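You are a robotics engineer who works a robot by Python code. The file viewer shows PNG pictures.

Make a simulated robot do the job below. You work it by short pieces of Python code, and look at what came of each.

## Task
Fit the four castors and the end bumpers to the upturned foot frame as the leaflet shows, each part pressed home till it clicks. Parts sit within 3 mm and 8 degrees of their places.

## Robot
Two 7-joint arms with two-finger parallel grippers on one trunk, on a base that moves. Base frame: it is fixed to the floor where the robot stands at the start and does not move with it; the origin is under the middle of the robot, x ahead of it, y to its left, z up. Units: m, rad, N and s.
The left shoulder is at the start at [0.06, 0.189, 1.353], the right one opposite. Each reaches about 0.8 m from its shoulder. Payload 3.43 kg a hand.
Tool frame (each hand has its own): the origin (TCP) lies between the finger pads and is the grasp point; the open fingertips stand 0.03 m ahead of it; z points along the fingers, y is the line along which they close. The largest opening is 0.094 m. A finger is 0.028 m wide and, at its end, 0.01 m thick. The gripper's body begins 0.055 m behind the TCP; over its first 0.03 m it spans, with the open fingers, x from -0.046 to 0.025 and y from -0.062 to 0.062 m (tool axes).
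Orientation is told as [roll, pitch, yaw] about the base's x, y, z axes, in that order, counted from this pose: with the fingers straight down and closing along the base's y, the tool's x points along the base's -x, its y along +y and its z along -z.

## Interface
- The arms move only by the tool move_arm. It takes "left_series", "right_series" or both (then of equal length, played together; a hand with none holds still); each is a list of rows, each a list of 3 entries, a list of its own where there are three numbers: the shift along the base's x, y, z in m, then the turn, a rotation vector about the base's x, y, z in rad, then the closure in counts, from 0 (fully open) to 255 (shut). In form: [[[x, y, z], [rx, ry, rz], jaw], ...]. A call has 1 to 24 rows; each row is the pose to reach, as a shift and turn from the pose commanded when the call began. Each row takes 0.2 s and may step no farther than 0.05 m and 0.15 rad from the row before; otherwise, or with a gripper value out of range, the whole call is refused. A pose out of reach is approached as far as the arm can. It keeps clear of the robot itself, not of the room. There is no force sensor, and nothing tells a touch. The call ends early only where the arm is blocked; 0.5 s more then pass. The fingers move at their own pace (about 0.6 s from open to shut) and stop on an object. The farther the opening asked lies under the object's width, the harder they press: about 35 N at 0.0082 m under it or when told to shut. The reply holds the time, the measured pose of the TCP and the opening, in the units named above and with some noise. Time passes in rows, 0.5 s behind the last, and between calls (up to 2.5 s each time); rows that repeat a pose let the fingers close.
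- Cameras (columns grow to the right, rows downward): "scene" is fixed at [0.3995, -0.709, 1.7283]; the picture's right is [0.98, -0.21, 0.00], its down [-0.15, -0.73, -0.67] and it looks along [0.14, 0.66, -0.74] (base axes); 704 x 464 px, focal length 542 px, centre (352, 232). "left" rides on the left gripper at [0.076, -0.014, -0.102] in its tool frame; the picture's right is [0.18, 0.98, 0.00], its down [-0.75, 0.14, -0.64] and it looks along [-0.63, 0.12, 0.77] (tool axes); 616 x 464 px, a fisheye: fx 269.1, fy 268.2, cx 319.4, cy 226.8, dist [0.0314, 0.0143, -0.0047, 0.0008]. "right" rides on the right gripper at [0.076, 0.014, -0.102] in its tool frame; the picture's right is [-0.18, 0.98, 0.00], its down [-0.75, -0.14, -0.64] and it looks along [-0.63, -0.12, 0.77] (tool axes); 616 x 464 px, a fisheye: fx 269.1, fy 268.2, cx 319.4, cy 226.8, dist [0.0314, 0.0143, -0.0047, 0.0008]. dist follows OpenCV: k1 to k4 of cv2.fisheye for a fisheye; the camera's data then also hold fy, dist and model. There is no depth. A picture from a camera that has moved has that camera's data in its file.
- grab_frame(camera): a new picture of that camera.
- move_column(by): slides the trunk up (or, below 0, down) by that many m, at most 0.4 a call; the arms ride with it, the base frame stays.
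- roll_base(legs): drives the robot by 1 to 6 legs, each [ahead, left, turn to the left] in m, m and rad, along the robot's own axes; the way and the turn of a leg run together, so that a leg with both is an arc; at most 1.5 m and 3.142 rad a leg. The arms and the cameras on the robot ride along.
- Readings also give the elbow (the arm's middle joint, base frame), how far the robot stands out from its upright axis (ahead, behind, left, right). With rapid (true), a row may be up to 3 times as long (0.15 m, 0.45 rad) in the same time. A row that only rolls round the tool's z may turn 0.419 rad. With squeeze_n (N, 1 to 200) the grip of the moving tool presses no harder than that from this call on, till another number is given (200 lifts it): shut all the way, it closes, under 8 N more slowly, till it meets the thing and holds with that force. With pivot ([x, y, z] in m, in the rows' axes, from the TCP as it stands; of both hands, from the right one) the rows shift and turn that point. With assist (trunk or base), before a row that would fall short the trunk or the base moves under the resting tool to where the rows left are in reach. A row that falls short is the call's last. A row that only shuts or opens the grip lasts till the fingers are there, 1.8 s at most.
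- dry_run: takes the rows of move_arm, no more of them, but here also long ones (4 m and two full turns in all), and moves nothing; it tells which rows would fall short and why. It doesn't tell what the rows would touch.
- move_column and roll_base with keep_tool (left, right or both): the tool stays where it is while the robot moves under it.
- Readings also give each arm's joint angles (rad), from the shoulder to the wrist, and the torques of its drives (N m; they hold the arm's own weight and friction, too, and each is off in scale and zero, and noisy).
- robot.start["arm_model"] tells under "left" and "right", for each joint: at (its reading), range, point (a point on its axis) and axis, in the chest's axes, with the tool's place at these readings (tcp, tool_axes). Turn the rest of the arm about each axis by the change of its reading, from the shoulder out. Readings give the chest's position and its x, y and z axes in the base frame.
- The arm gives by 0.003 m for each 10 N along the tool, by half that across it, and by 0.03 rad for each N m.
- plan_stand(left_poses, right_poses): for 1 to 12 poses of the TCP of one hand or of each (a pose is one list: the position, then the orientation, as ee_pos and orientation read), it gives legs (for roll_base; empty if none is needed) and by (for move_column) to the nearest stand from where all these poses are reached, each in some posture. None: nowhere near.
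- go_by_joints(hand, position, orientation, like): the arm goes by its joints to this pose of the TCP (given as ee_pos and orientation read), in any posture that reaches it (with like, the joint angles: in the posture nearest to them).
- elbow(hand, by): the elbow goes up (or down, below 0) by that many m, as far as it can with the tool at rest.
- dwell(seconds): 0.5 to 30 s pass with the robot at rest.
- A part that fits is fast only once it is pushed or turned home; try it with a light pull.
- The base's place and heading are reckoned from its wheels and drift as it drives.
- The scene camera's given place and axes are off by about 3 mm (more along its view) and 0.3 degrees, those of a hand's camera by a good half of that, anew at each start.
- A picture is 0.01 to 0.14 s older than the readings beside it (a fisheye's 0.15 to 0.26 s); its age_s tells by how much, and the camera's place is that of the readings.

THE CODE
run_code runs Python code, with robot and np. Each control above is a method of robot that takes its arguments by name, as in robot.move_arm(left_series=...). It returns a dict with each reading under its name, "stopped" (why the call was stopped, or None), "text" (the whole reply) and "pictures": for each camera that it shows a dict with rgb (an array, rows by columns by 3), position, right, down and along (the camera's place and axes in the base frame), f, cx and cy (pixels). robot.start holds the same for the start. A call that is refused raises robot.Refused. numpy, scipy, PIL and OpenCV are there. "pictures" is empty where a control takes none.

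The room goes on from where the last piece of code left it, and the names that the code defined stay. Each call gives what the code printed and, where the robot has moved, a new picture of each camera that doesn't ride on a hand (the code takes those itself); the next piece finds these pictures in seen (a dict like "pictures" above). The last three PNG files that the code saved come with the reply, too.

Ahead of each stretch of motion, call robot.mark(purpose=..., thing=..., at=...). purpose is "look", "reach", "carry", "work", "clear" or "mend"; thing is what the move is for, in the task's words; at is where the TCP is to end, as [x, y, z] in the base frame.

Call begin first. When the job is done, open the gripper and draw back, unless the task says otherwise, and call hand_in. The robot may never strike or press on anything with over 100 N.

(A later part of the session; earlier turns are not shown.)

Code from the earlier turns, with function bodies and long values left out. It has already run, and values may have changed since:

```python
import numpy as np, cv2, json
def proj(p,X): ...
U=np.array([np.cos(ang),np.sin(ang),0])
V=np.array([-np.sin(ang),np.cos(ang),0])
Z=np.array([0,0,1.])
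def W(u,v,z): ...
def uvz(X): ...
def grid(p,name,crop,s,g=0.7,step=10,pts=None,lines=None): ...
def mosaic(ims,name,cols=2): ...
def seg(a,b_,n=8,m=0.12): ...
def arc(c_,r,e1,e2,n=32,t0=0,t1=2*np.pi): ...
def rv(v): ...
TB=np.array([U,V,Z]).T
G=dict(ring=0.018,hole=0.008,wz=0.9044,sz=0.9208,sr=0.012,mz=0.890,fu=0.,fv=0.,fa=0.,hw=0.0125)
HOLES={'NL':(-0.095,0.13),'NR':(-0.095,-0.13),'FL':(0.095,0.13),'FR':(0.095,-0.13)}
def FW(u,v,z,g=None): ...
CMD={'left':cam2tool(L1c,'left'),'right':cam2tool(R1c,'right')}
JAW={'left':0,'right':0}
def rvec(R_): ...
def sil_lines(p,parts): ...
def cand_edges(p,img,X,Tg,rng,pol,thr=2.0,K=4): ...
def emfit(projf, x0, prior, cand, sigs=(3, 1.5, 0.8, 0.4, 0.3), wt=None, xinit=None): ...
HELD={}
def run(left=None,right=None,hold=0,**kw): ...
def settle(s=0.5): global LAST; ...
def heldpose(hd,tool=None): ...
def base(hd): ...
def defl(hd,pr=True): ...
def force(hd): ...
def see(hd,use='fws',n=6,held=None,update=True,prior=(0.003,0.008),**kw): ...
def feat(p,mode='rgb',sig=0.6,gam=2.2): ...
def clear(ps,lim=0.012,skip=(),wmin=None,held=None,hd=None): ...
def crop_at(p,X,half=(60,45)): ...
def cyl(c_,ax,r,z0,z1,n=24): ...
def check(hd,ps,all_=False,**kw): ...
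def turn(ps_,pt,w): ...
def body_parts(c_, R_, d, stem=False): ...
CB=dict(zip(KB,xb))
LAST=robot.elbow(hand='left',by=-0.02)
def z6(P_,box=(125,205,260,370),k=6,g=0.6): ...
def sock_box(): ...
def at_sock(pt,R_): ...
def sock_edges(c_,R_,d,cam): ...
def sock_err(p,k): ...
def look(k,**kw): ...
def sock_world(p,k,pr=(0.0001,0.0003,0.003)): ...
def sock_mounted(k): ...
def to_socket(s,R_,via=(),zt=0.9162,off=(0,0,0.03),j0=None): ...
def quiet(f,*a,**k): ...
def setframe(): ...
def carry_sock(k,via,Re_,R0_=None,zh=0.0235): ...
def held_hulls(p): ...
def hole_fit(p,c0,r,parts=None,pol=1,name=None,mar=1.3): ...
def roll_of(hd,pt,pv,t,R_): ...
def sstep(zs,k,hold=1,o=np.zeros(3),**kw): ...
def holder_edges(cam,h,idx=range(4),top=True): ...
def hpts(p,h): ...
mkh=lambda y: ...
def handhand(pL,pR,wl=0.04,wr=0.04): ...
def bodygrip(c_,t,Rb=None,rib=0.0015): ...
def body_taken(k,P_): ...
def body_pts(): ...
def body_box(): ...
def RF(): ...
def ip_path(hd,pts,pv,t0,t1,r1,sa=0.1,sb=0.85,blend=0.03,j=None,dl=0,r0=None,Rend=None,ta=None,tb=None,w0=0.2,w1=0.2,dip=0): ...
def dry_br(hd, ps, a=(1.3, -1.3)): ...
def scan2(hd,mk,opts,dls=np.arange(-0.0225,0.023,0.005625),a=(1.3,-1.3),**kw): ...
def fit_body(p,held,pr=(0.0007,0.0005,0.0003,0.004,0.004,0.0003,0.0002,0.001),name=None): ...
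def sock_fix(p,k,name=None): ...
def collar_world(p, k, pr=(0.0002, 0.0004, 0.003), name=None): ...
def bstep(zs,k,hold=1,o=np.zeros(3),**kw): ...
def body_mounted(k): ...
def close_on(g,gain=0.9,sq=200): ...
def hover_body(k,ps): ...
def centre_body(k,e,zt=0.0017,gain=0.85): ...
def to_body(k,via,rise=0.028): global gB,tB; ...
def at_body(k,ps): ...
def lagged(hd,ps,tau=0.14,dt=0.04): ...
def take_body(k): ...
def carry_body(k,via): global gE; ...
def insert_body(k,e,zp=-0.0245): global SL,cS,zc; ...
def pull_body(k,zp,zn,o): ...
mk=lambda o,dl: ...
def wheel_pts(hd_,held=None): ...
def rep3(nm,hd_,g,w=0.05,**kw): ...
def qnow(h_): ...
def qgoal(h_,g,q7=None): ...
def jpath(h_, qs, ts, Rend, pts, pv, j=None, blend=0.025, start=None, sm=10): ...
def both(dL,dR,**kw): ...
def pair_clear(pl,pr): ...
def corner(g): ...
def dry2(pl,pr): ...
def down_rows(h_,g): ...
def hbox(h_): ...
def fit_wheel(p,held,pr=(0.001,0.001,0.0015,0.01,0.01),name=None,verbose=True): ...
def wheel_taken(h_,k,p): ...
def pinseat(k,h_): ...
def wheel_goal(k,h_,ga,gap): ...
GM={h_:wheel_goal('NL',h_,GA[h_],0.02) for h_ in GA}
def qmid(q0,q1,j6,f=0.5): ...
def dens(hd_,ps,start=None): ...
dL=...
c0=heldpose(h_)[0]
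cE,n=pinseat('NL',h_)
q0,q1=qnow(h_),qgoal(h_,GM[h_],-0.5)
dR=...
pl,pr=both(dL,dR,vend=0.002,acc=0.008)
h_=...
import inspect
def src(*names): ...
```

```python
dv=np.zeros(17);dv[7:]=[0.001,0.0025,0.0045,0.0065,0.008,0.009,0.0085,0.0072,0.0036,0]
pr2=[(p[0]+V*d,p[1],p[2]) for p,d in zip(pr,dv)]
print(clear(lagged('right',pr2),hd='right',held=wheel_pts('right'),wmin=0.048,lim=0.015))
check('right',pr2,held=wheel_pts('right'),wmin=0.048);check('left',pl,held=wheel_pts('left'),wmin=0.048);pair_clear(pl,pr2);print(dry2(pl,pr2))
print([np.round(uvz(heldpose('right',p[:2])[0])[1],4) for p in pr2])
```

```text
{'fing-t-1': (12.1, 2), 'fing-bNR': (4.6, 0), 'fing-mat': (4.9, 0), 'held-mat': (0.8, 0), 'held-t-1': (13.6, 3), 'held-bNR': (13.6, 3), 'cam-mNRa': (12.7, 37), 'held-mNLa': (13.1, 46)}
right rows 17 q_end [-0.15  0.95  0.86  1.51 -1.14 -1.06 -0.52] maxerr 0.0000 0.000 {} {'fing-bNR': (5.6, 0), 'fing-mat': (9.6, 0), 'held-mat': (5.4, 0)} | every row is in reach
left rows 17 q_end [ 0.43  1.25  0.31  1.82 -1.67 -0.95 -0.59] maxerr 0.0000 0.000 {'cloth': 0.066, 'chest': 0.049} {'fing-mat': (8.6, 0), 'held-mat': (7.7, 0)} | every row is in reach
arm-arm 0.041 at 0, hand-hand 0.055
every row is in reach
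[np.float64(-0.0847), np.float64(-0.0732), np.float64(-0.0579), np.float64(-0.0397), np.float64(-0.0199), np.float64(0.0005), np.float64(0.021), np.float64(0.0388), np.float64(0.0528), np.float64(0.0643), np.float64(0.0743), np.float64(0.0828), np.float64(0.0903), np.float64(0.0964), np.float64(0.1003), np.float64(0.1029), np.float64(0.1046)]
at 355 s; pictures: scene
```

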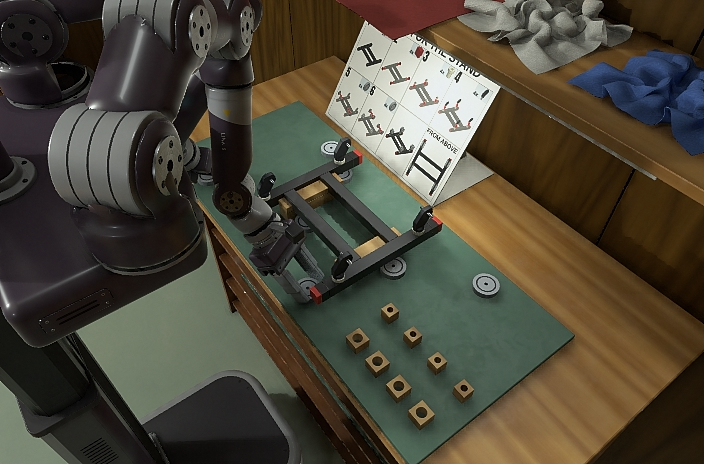

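```python
robot.mark(purpose='carry',thing='two wheels to the near-left castor',at=list(map(float,GM['left'][0])))
run(left=pl,right=pr2)
settle(0.5)
PP={}
for h in('left','right'):
    PP[h]=see(h,held=hbox(h),update=False)
    print(h,LAST[h+'_gripper_width'])
    fit_wheel(PP[h],HELD[h])
mosaic([z6(PP[h],(0,464,0,616),1.5,0.6) for h in('left','right')],'a.png',2)
mosaic([z6(PP[h],(130,290,240,400),6,0.6) for h in('left','right')],'b.png',2)
```

```text
left t=358.3 uvz [-0.08    0.1894  0.9962] read-cmd mm [ 1.3  1.1 -0.1] mrad [-6.  2. -3.] w 0.0483 q [ 0.44  1.43 -0.08  2.05 -1.66 -0.95 -0.63] chest z 1.3571
right t=358.3 uvz [-0.0821  0.0665  0.9965] read-cmd mm [-0.5 -1.5 -0.6] mrad [ 1. -6. -1.] w 0.047 q [-0.14  0.79  1.14  1.32 -1.19 -1.03 -0.44] chest z 1.3571
  locate bot 39/39 top 103/134 w2 7/7 w2b 13/13 w2o 11/12 w6 40/40 w6b 15/16 w6o 31/36 xbot 11/17 xtop 92/94 | med 0.21 sd [0.35 0.45 0.15 1.17 0.72 2.35] frame [-1.3  -0.76  1.36]
  seen-cmd mm [0.2  0.69 0.43] mrad [-8. -1.  0.] | seen-read [-1.4 -0.3  0.6] [-2. -3.  3.]
left 0.0483
  wheel fit [ 0.16  0.08 -0.73 -0.44  0.32] sd [0.06 0.07 0.28 9.77 9.64] 61 98 | corner over inner face 1.4, behind centre 2.4, y -0.1
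  locate bot 17/17 top 101/131 w2 40/40 w2b 14/15 w2o 36/36 w5 9/15 w5o 11/11 xbot 18/20 xtop 67/79 | med 0.18 sd [0.16 0.18 0.09 1.04 0.75 1.7 ] frame [-0.88 -0.67  0.85]
  seen-cmd mm [-0.41  0.7  -0.55] mrad [ 2. -2.  1.] | seen-read [-0.5  2.1 -0.1] [1. 3. 1.]
right 0.047
  wheel fit [-0.15  0.55 -0.12 -3.06  0.49] sd [0.06 0.11 0.31 9.89 9.64] 41 100 | corner over inner face 4.1, behind centre 3.7, y 0.2
at 359 s; pictures: scene, a.png, b.png
```

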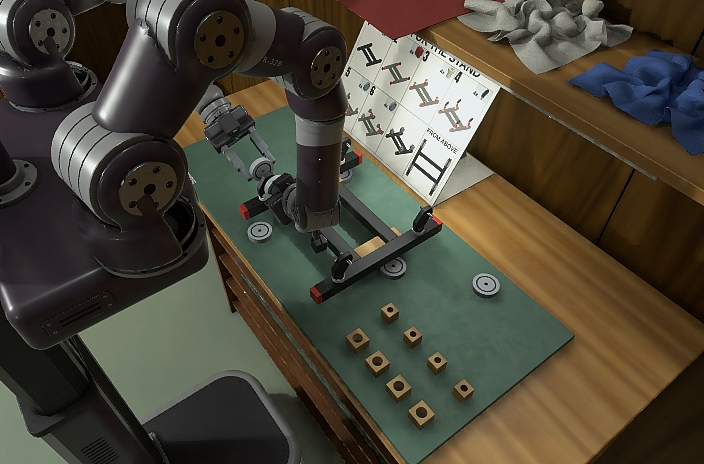

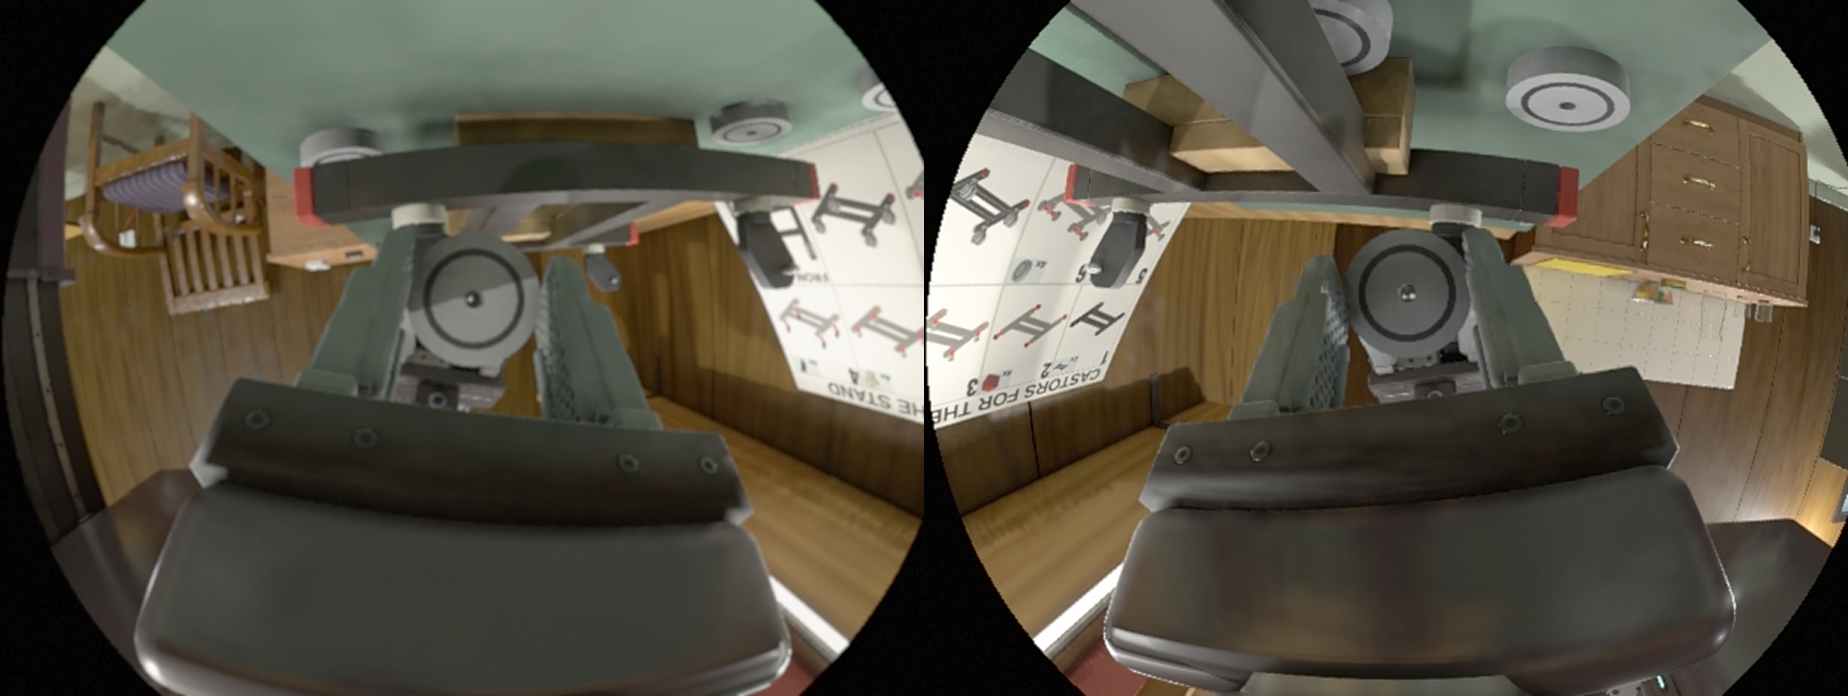

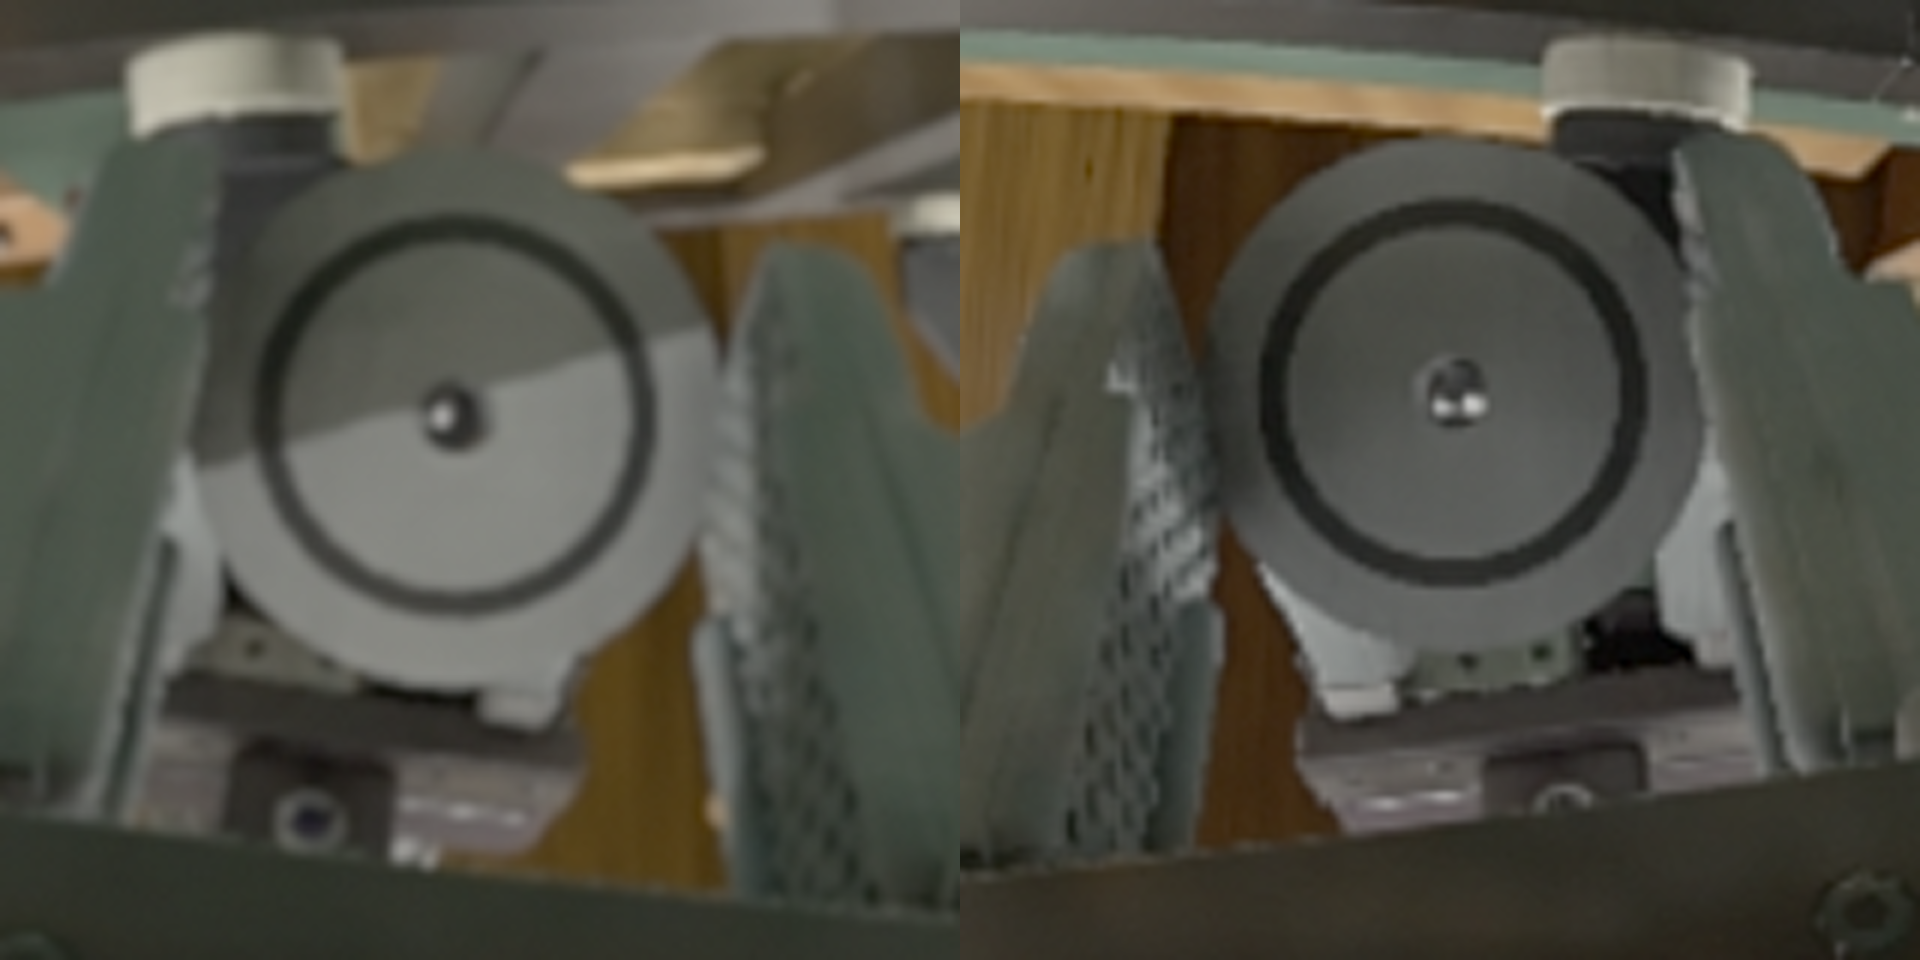

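```python
def ringl(c_,n,r,N=24):
    e1=np.cross(n,[0.3,0.5,0.1]);e1/=np.linalg.norm(e1);e2=np.cross(n,e1);t=np.arange(N+1)*2*np.pi/N
    return c_+r*(np.cos(t)[:,None]*e1+np.sin(t)[:,None]*e2)
def wheel_world(h,p,held=None):
    t,R_=p['tool'];c_,Rh=held or HELD[h];return t+R_@c_,R_@Rh
def wheel_err(h,k,p,pr=True):
    c_,R_=wheel_world(h,p);s,n=pinseat(k,h);F=RF();e=(c_-s)@F;tl=np.cross(n,R_[:,2])@F
    if pr: print('  %s wheel-pin du %.2f dz %.2f gap %.2f mm, tilt mrad'%(h,e[0]*1e3,e[2]*1e3,(c_-s)@n*1e3),np.round(tl*1e3))
    return c_-s
ims=[];ims2=[]
for h in('left','right'):
    G['fu'],G['fv'],G['fa']=PP[h]['frame']
    HELD[h],_=fit_wheel(PP[h],HELD[h],verbose=False)
    p=PP[h];wheel_err(h,'NL',p);c_,R_=wheel_world(h,p);s,n=pinseat('NL',h)
    Ls=[(ringl(c_+R_[:,2]*0.012,R_[:,2],0.0034),(0,255,0)),(ringl(c_,R_[:,2],0.0034),(0,160,0)),(ringl(s+n*0.0113,n,0.0012),(255,0,0)),(ringl(s+n*0.0083,n,0.0027),(255,0,255))]
    ims.append(grid(p,None,crop_at(p,c_,(12,12)),36,g=0.6,lines=Ls,step=0))
    b=crop_at(p,FW(*HOLES['FL'],0.975),(30,36));ims2.append(grid(p,None,b,13,g=0.6,lines=sil_lines(p,body_parts(FW(*HOLES['FL'],0.953),RF(),CB))))
mosaic(ims,'a.png',2);mosaic(ims2,'b.png',2)
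mosaic([grid(PP[h],None,crop_at(PP[h],FW(*HOLES['NL'],0.953),(30,20)),15,g=0.6,lines=sil_lines(PP[h],body_parts(FW(*HOLES['NL'],0.953),RF(),CB)[:1]+[cyl(FW(*HOLES['NL'],0.945),Z,G['sr'],0,0.008)])) for h in('left','right')],'c.png',2)
```

```text
left wheel-pin du 0.58 dz 0.71 gap 20.65 mm, tilt mrad [-8.  0.  1.]
  right wheel-pin du -0.95 dz -0.80 gap 18.68 mm, tilt mrad [ 2. -0. -0.]
at 359 s; pictures: a.png, b.png, c.png
```

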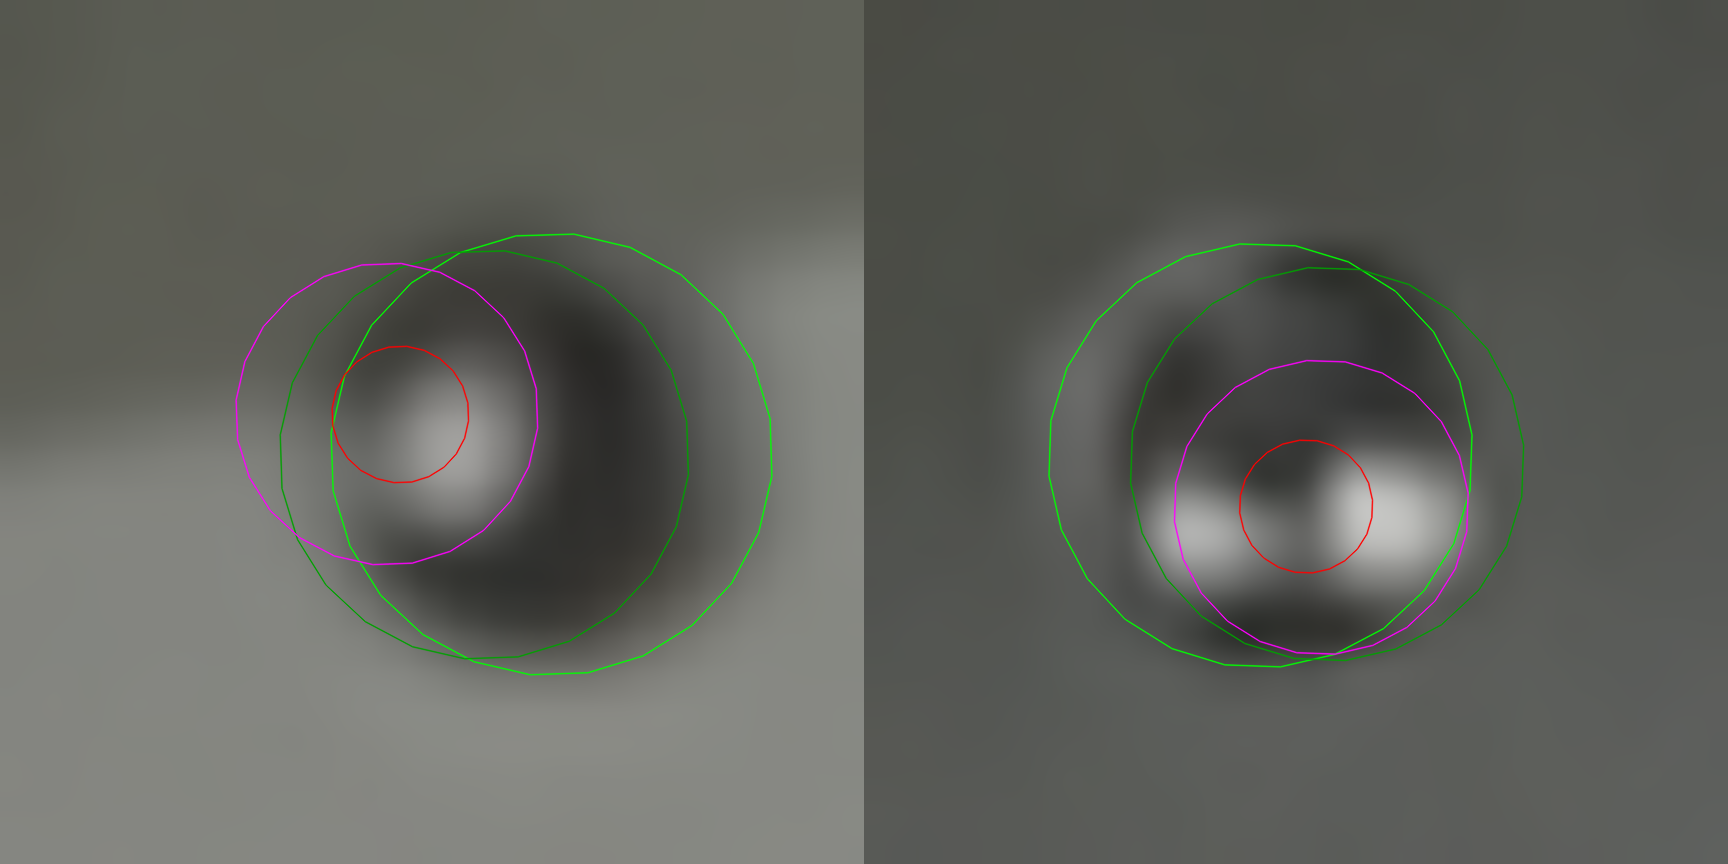

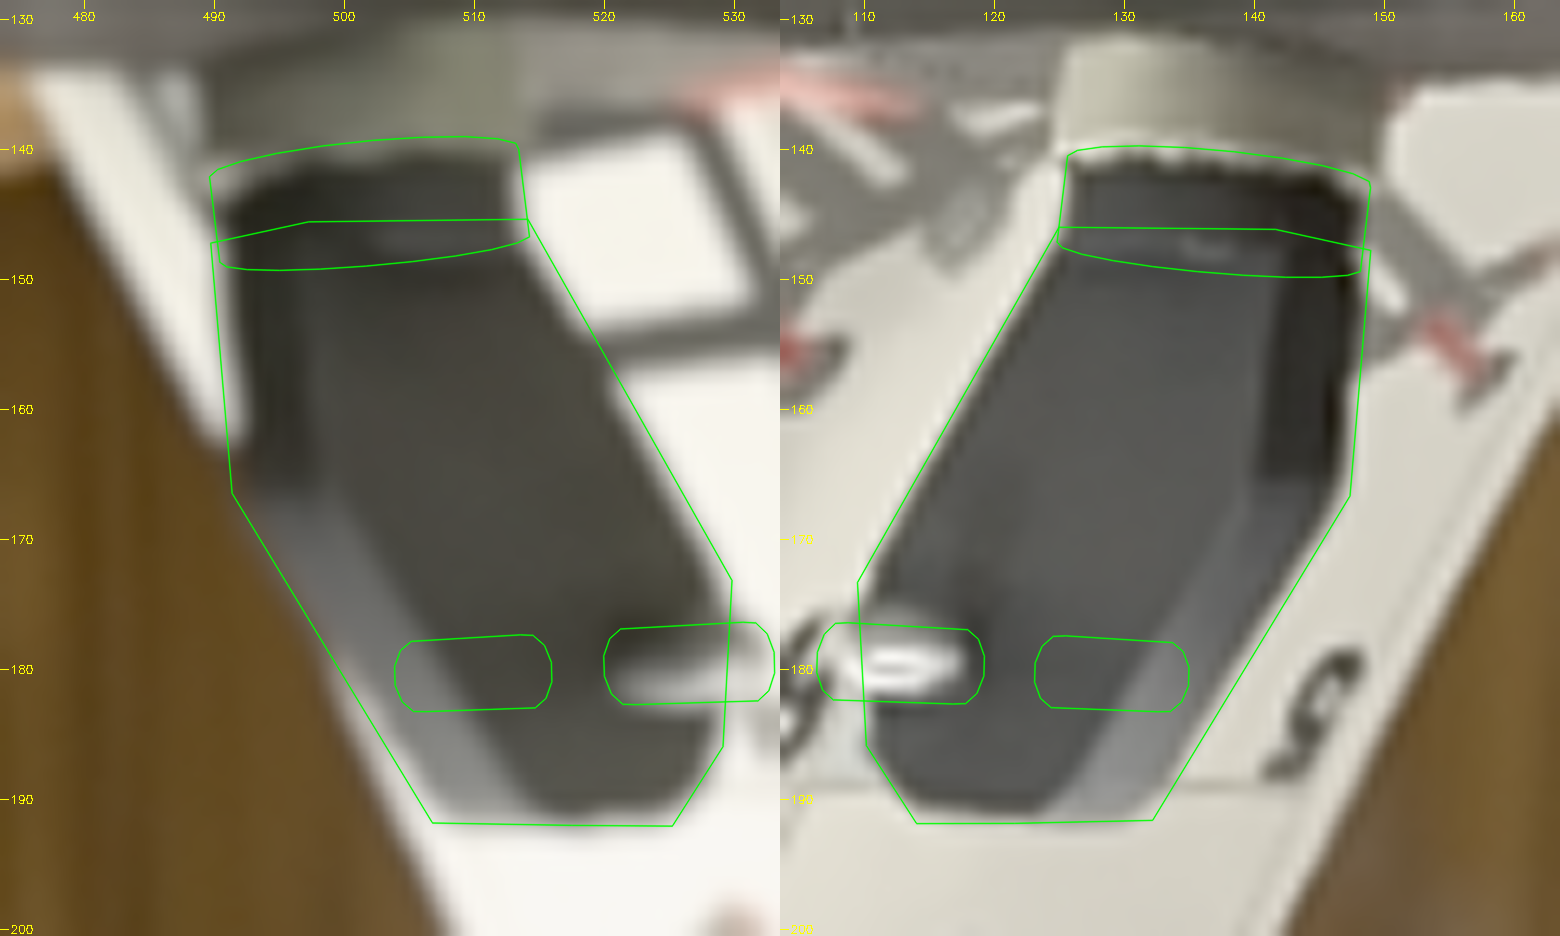

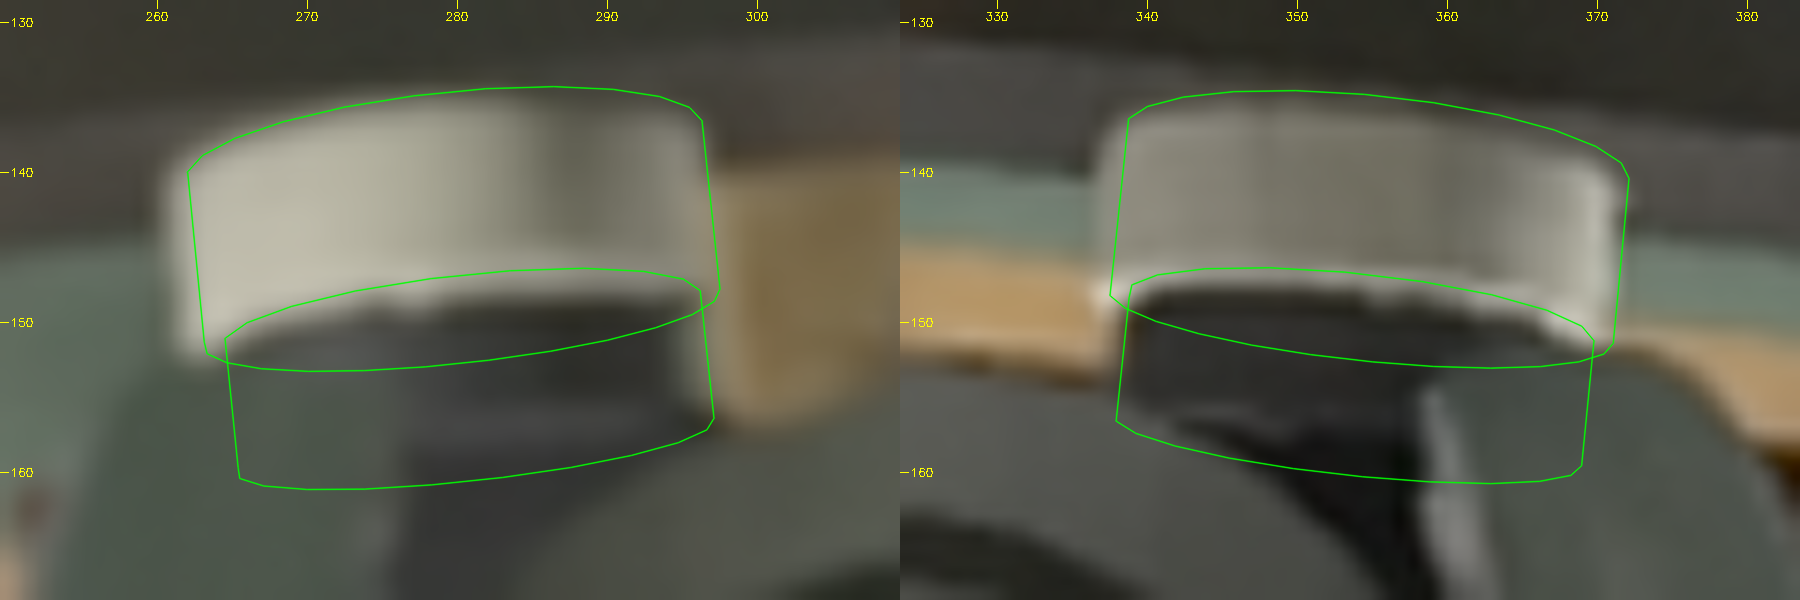

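```python
def sock_local(p,k,pr=True):
    c0=FW(*HOLES[k],0.945);o=p['position']-c0;e1=o-Z*o[2];e1/=np.linalg.norm(e1);e2=np.cross(Z,e1);img=feat(p);a=np.arcsin(G['sr']/np.hypot(*o[:2]))
    def pts(y):
        c_=c0+e2*y[0]+Z*y[1];r=G['sr']+y[2]
        L_=[seg(c_+r*(e2*s*np.cos(a)+e1*np.sin(a))+Z*0.0012,c_+r*(e2*s*np.cos(a)+e1*np.sin(a))+Z*0.007,8) for s in(1,-1)]+[arc(c_,r,e1,e2,16,-1.0,1.0),arc(c_+Z*0.0085,CB['cr'],e1,e2,16,-1.0,1.0)]
        return np.concatenate([l[0] for l in L_]),np.concatenate([l[1] for l in L_])
    y=np.zeros(3)
    for rng,sg in((3,(1.5,1,0.7)),(1.5,(0.6,0.4))):
        X,T_=pts(y);v=np.ones(len(X),bool);cand=cand_edges(p,img,X,T_,rng,0);y,w,r_,sd,sc=emfit(lambda y:proj(p,pts(y)[0]),np.zeros(3),(0.001,0.001,0.0004),cand,sg,xinit=y)
    d=e2*y[0]+Z*y[1]
    if pr: print('  socket local',np.round(d@RF()*1e3,2),'dr %.2f'%(y[2]*1e3),(w>0.5).sum(),len(w))
    return d
ERR={};SEEN={}
def wlook(k,hs=('left','right'),fit=True,name='a.png',loc=0.6):
    ims=[]
    for h in hs:
        p=see(h,held=hbox(h),update=False,quiet=True);PP[h]=p
        if fit: HELD[h],_=fit_wheel(p,HELD[h],pr=(0.0007,0.0007,0.0007,0.003,0.003))
        d=sock_local(p,k[h] if isinstance(k,dict) else k)*loc;kk=k[h] if isinstance(k,dict) else k
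        c_,R_=wheel_world(h,p);s,n=pinseat(kk,h);s=s+d;e=c_-s;ERR[h]=(e,np.cross(n,R_[:,2]),n)
        print('  => %s du %.2f dz %.2f gap %.2f tilt'%(h,e@RF()[:,0]*1e3,e[2]*1e3,e@n*1e3),np.round(ERR[h][1]@RF()*1e3),'w',LAST[h+'_gripper_width'])
        Ls=[(ringl(c_+R_[:,2]*0.012,R_[:,2],0.0034),(0,255,0)),(ringl(s+n*0.0083,n,0.0027),(255,0,255))]
        ims.append(grid(p,None,crop_at(p,c_,(12,12)),24,g=0.6,lines=Ls,step=0))
    mosaic(ims+[z6(PP[h],(120,300,230,410),3.2,0.6) for h in hs],name,2)
def wrows(h,gaps,corr=1.0,tl=1.0):
    # rows that bring the wheel to these gaps, lateral error taken out in the first row
    e,w,n=ERR[h];g0=e@n;lat=e-n*g0;c_=heldpose(h)[0];out=[]
    for g in gaps:
        t,R_=turn(CMD[h],c_,-w*tl);out.append((t-lat*corr+n*(g-g0),R_,JAW[h]))
    return out
wlook('NL')
robot.mark(purpose='carry',thing='two wheels to the near-left castor',at=list(map(float,wrows('left',[0.013])[0][0])))
run(left=wrows('left',[0.0165,0.0142,0.0135]),right=wrows('right',[0.016,0.0142,0.0135]))
settle(0.5);wlook('NL')
```

```text
seen-cmd mm [0.02 0.67 0.47] mrad [-8. -1.  1.] | seen-read [-1.6 -0.3  0.7] [-1. -3.  4.]
  wheel fit [ 0.   -0.02  0.   -0.03  0.08] sd [0.05 0.06 0.27 2.99 2.99] 59 98 | corner over inner face 1.4, behind centre 2.4, y -0.1
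  socket local [-0.84  0.02  0.27] dr -0.76 46 48
  => left du 0.87 dz 0.58 gap 20.69 tilt [-7. -0.  2.] w 0.0483
  seen-cmd mm [-0.4   0.7  -0.55] mrad [ 2. -2.  1.] | seen-read [-0.5  2.1 -0.1] [1. 3. 0.]
  wheel fit [ 0.01  0.03  0.06 -0.28  0.04] sd [0.05 0.1  0.29 3.   2.99] 39 100 | corner over inner face 4.0, behind centre 3.7, y 0.2
  socket local [0.76 0.   0.6 ] dr 0.03 42 48
  => right du -1.44 dz -1.17 gap 18.72 tilt [ 2. -0. -0.] w 0.047
left t=359.7 uvz [-0.0805  0.1808  0.9975] read-cmd mm [ 1.6 -0.3  1.6] mrad [-7. -1. -1.] w 0.0483 q [ 0.41  1.42 -0.06  2.06 -1.61 -0.95 -0.65] chest z 1.3571
right t=359.7 uvz [-0.0808  0.0717  0.9972] read-cmd mm [-0.7 -1.5 -1.1] mrad [ 4. -6. -1.] w 0.047 q [-0.16  0.79  1.13  1.32 -1.18 -1.03 -0.42] chest z 1.3571
  seen-cmd mm [1.25 0.37 1.15] mrad [-8. -4. -1.] | seen-read [-0.6  0.7 -0.7] [-1. -3.  0.]
  wheel fit [-0.01 -0.04 -0.01 -0.08 -0.03] sd [0.05 0.07 0.27 2.99 2.99] 61 98 | corner over inner face 1.4, behind centre 2.4, y -0.1
  socket local [-0.06  0.    0.34] dr -0.63 48 48
  => left du 0.90 dz 0.63 gap 13.04 tilt [-1. -0. -2.] w 0.0483
  seen-cmd mm [ 0.37  0.45 -0.34] mrad [ 4. -3.  2.] | seen-read [1.  2.  0.7] [0. 3. 4.]
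  wheel fit [ 0.02  0.03 -0.13 -0.55  0.28] sd [0.05 0.09 0.26 3.   2.99] 47 100 | corner over inner face 4.1, behind centre 3.7, y 0.3
  socket local [0.56 0.01 0.55] dr 0.02 45 48
  => right du 0.85 dz 0.28 gap 13.80 tilt [ 2. -0. -0.] w 0.047
at 360 s; pictures: scene, a.png
```

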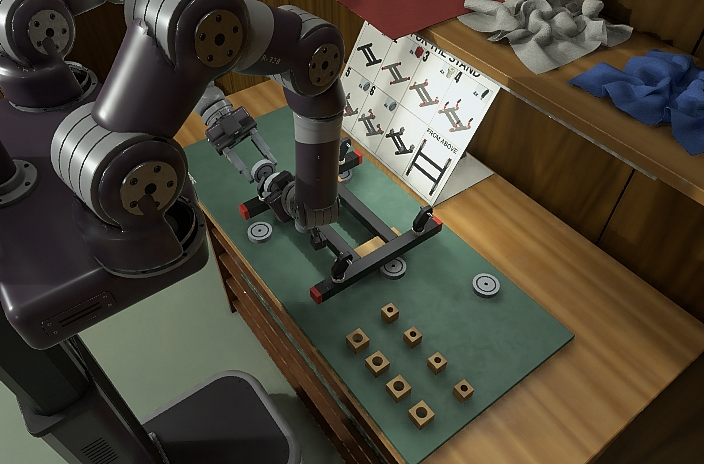

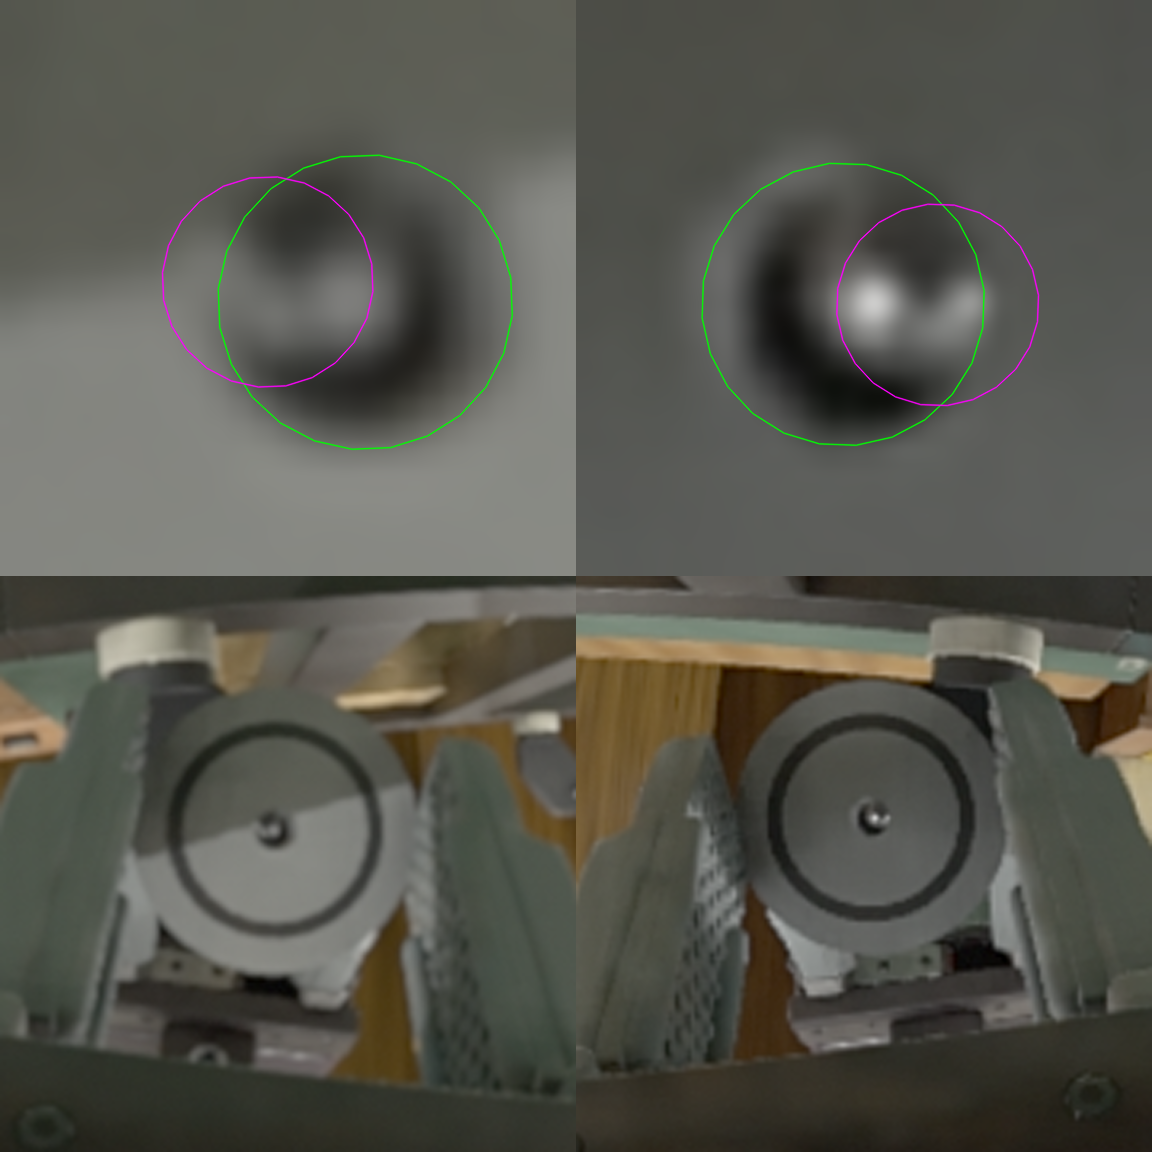

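```python
for h in('left','right'): base(h)
robot.mark(purpose='work',thing='two wheels onto the near-left castor',at=list(map(float,wrows('left',[0.0])[0][0])))
run(left=wrows('left',[0.012,0.0102,0.0085,0.007],corr=0.75),right=wrows('right',[0.0122,0.0102,0.0085,0.007],corr=0.7))
settle(0.5)
for h in('left','right'): defl(h);print(h,'F',np.round(force(h),1))
wlook('NL')
```

```text
left t=361.4 uvz [-0.08    0.1753  0.9955] read-cmd mm [2.8 0.3 0. ] mrad [ 6. -3. -2.] w 0.0483 q [ 0.39  1.42 -0.06  2.07 -1.58 -0.95 -0.68] chest z 1.3559
right t=361.4 uvz [-0.0805  0.0742  0.9985] read-cmd mm [ 0.2 -5.8  0.3] mrad [ 7. -2.  3.] w 0.047 q [-0.18  0.78  1.13  1.32 -1.16 -1.03 -0.42] chest z 1.3559
   defl uvz mm [ 0.9  0.1 -1.8] mrad [ 8. -1.  1.] w 0.0483 dtau [-0.8 -0.2  0.8  1.4 -0.8 -1.  -0.1]
left F [-1.9 -2.3  4.9]
   defl uvz mm [ 0.9 -4.1  1.3] mrad [4. 4. 4.] w 0.047 dtau [-1.9 -0.1 -0.6 -0.7 -0.1 -0.7 -0. ]
right F [ 0.7  7.2 -1.9]
  seen-cmd mm [1.36 0.22 0.79] mrad [-2. -5.  0.] | seen-read [-1.5  0.3  0.8] [-3. -3.  1.]
  wheel fit [-0.02  0.06  0.13 -0.   -0.  ] sd [0.05 0.07 0.28 2.99 2.99] 57 98 | corner over inner face 1.3, behind centre 2.4, y -0.1
  socket local [ 0.14 -0.    0.52] dr 0.13 41 48
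  => left du -0.49 dz -0.41 gap 6.16 tilt [ 6. -0.  5.] w 0.0483
  seen-cmd mm [ 0.96 -2.77  0.41] mrad [ 4. -1.  2.] | seen-read [0.7 2.9 0.1] [-3.  0. -1.]
  wheel fit [-0.06 -0.1  -0.26 -0.4   0.09] sd [0.05 0.09 0.26 3.   2.99] 47 100 | corner over inner face 4.4, behind centre 3.8, y 0.2
  socket local [0.68 0.01 0.64] dr 0.04 43 48
  => right du 0.66 dz 0.75 gap 10.65 tilt [ 0. -0.  2.] w 0.047
at 362 s; pictures: scene, a.png
```

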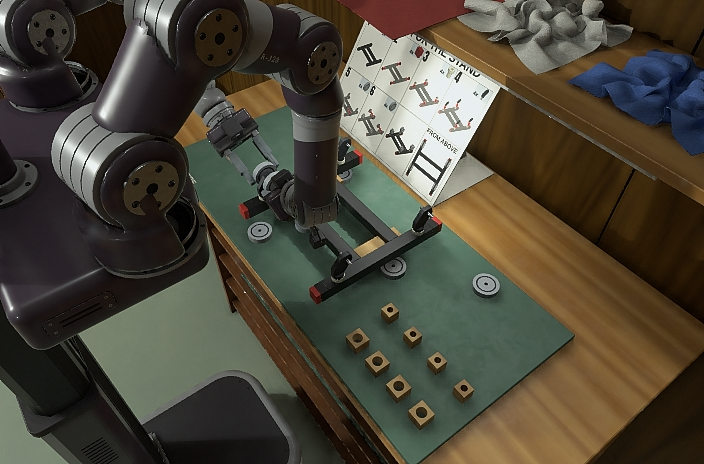

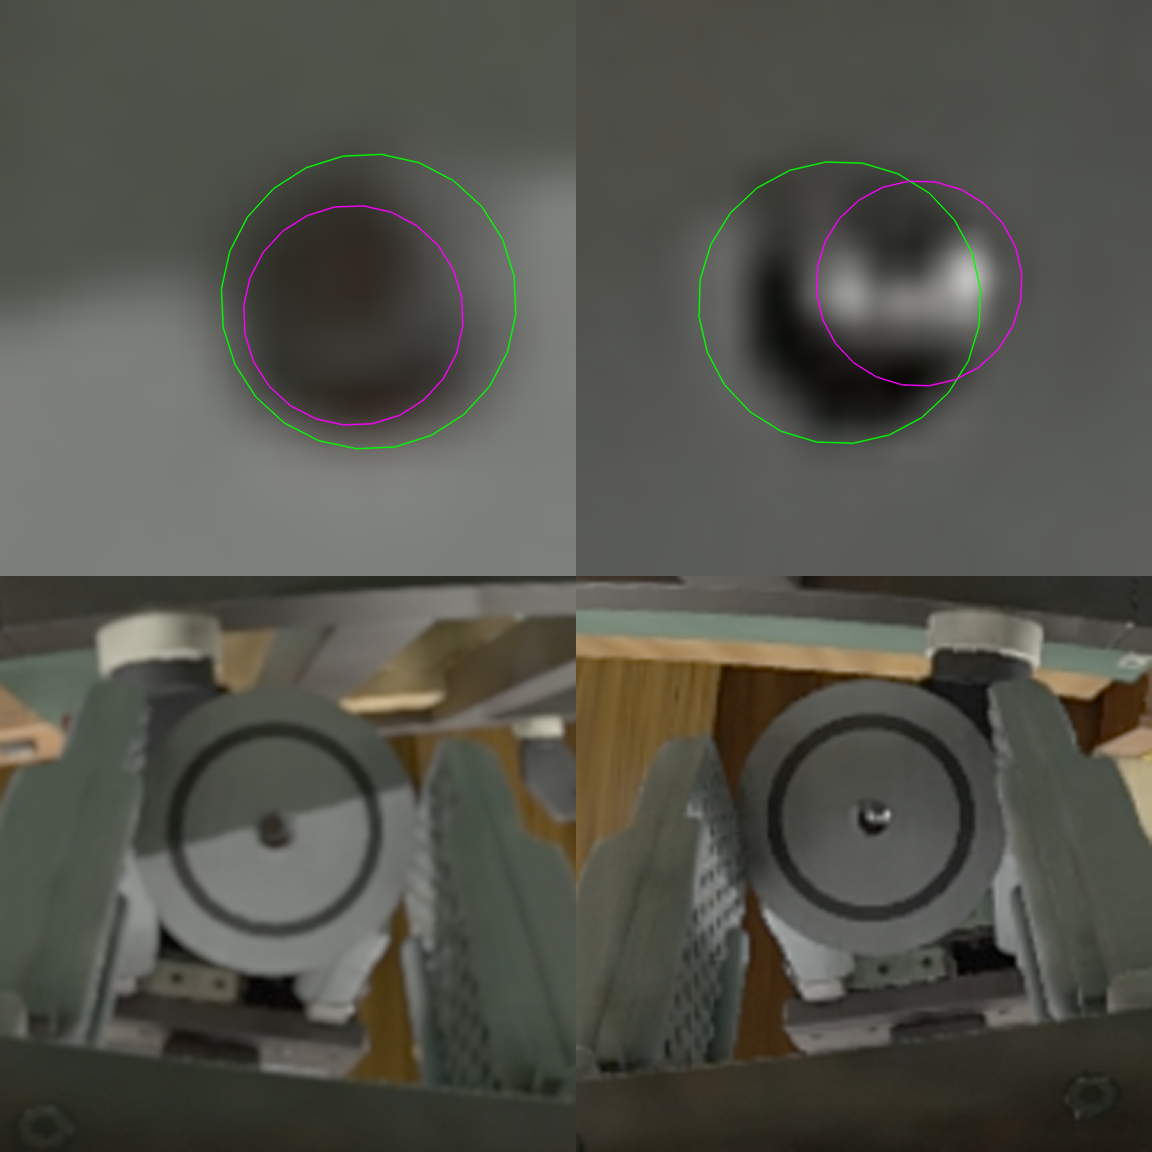

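```python
n=ERR['right'][2];c=CMD['right'];o=-U*0.0006-Z*0.0006
run(right=[(c[0]+n*d+o*f,c[1],255) for d,f in((0.003,0.5),(0.0042,1),(0.0042,1),(0.003,1),(0.0015,1),(0.0,1))])
settle(0.5)
for h in('left','right'): defl(h);print(h,'F',np.round(force(h),1))
wlook('NL')
```

```text
right t=363.4 uvz [-0.0814  0.0773  0.9973] read-cmd mm [-0.1 -2.7 -0.3] mrad [ 5. -4. -1.] w 0.047 q [-0.19  0.78  1.14  1.32 -1.15 -1.03 -0.42] chest z 1.357
   defl uvz mm [-0.8 -0.8 -1.2] mrad [ 7. -1. -3.] w 0.0483 dtau [-0.1 -0.7  0.4  0.8 -0.5 -0.9  0. ]
left F [-1.4 -0.2  5. ]
   defl uvz mm [ 2.2 -0.5  0.9] mrad [3. 2. 1.] w 0.047 dtau [-0.4 -0.5 -0.5 -0.5  0.1 -0.7  0. ]
right F [0.4 1.8 1.1]
  seen-cmd mm [ 0.8  -0.17  0.84] mrad [-5. -4. -2.] | seen-read [-0.2  0.9  0.2] [-5. -2.  2.]
  wheel fit [ 0.01 -0.02 -0.05  0.05  0.07] sd [0.05 0.06 0.26 2.99 2.99] 61 98 | corner over inner face 1.4, behind centre 2.4, y -0.1
  socket local [-0.76  0.01  0.34] dr -0.68 48 48
  => left du -0.03 dz -0.20 gap 5.90 tilt [4. 0. 1.] w 0.0483
  seen-cmd mm [ 0.64 -0.3  -0.39] mrad [ 2. -2.  1.] | seen-read [-0.9  1.8 -0.2] [-4.  1.  1.]
  wheel fit [-0.04  0.35  0.1  -0.78  0.18] sd [0.05 0.08 0.28 2.99 2.99] 56 100 | corner over inner face 4.3, behind centre 3.8, y 0.5
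  socket local [0.61 0.01 0.91] dr 0.12 32 48
  => right du 0.02 dz -0.97 gap 8.17 tilt [-1.  0. -1.] w 0.047
at 364 s; pictures: scene, a.png
```

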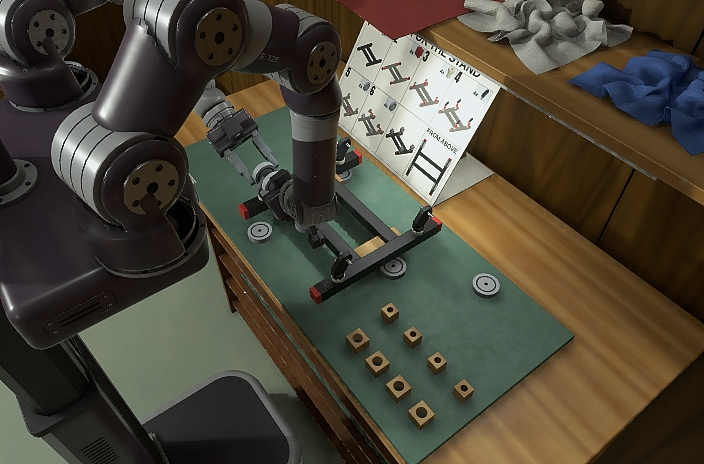

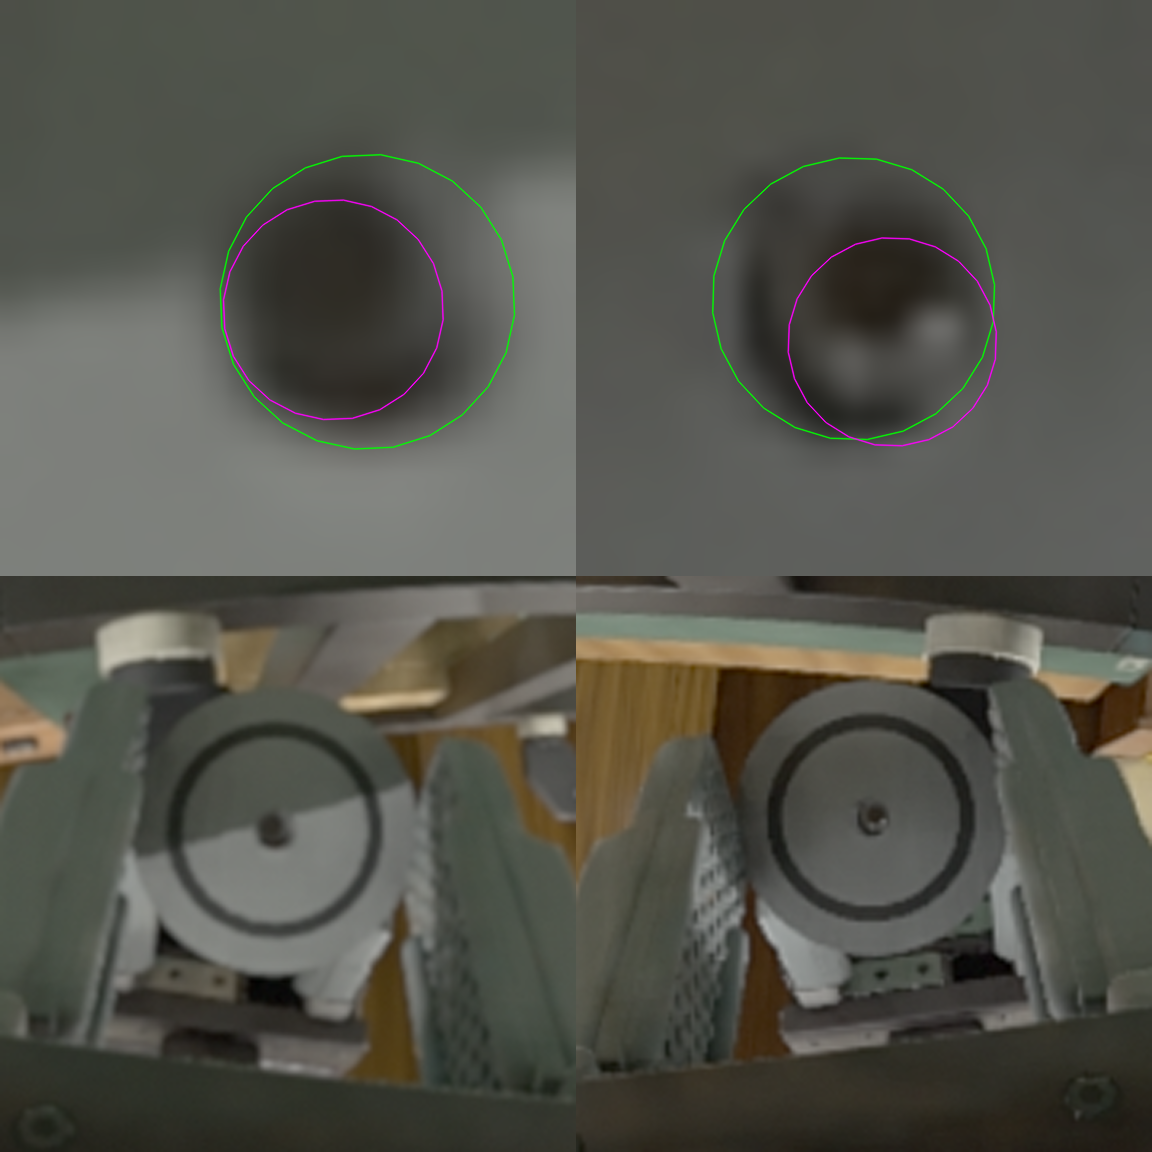

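```python
CS={h:(CMD[h],ERR[h][0]@ERR[h][2],ERR[h][2]) for h in('left','right')}
def wgo(gl,gr=None,hold=0,**kw):
    gr=gl if gr is None else gr;a={}
    for h,gs in(('left',gl),('right',gr)):
        if h in CS and len(gs): c,g0,n=CS[h];a[h]=[(c[0]+n*(g-g0)+OFS.get(h,0),c[1],255) for g in gs]
    run(**a,hold=hold,**kw)
def wrep(k,hs=('left','right'),**kw):
    for h in hs: defl(h);print(h,'F',np.round(force(h),1))
    wlook(k,hs,**kw)
OFS={'left':-Z*0.0003,'right':Z*0.0003}
wgo([0.0045,0.003,0.0015,0.0,-0.0015,-0.003,-0.004],[0.0065,0.0045,0.0025,0.0005,-0.0015,-0.003,-0.004])
settle(0.5);wrep('NL')
```

```text
left t=365.4 uvz [-0.0812  0.1691  0.9957] read-cmd mm [1.6 3.9 0.5] mrad [ 0. -2.  2.] w 0.0483 q [ 0.37  1.42 -0.05  2.08 -1.55 -0.96 -0.69] chest z 1.3567
right t=365.4 uvz [-0.0816  0.0854  0.9955] read-cmd mm [-0.2 -6.8 -2.4] mrad [-1. -3.  2.] w 0.047 q [-0.22  0.78  1.14  1.31 -1.12 -1.03 -0.42] chest z 1.3567
   defl uvz mm [-0.1  4.2 -1.2] mrad [ 8. -3.  4.] w 0.0483 dtau [-4.7  1.9  2.4  2.1 -1.1 -1.9 -0.1]
left F [  0.5 -16.5   0.4]
   defl uvz mm [ 0.5 -5.  -1.2] mrad [-5.  3.  2.] w 0.047 dtau [-4.6 -1.3 -1.3 -1.1 -1.6 -3.3  0.1]
right F [-2.7 14.7  4.8]
  seen-cmd mm [0.84 3.66 0.37] mrad [-2. -7.  3.] | seen-read [-1.  -0.4 -0.2] [-3. -3.  2.]
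  wheel fit [-0.02  0.   -0.06  0.02  0.04] sd [0.05 0.06 0.26 2.99 2.99] 59 98 | corner over inner face 1.4, behind centre 2.4, y -0.1
  socket local [-0.37  0.01  0.38] dr -0.41 40 48
  => left du 0.09 dz -1.06 gap 0.14 tilt [ 6. -0.  5.] w 0.0483
  seen-cmd mm [ 0.32 -3.48 -1.24] mrad [-2. -3. -0.] | seen-read [0.4 3.1 1.1] [-0. -0. -1.]
  wheel fit [-0.05  0.13  0.88 -0.44 -0.19] sd [0.05 0.07 0.27 2.99 2.99] 58 100 | corner over inner face 3.4, behind centre 3.9, y 0.6
  socket local [0.57 0.01 0.93] dr 0.10 32 48
  => right du -0.27 dz -1.66 gap 0.63 tilt [-5. -0.  0.] w 0.047
at 366 s; pictures: scene, a.png
```

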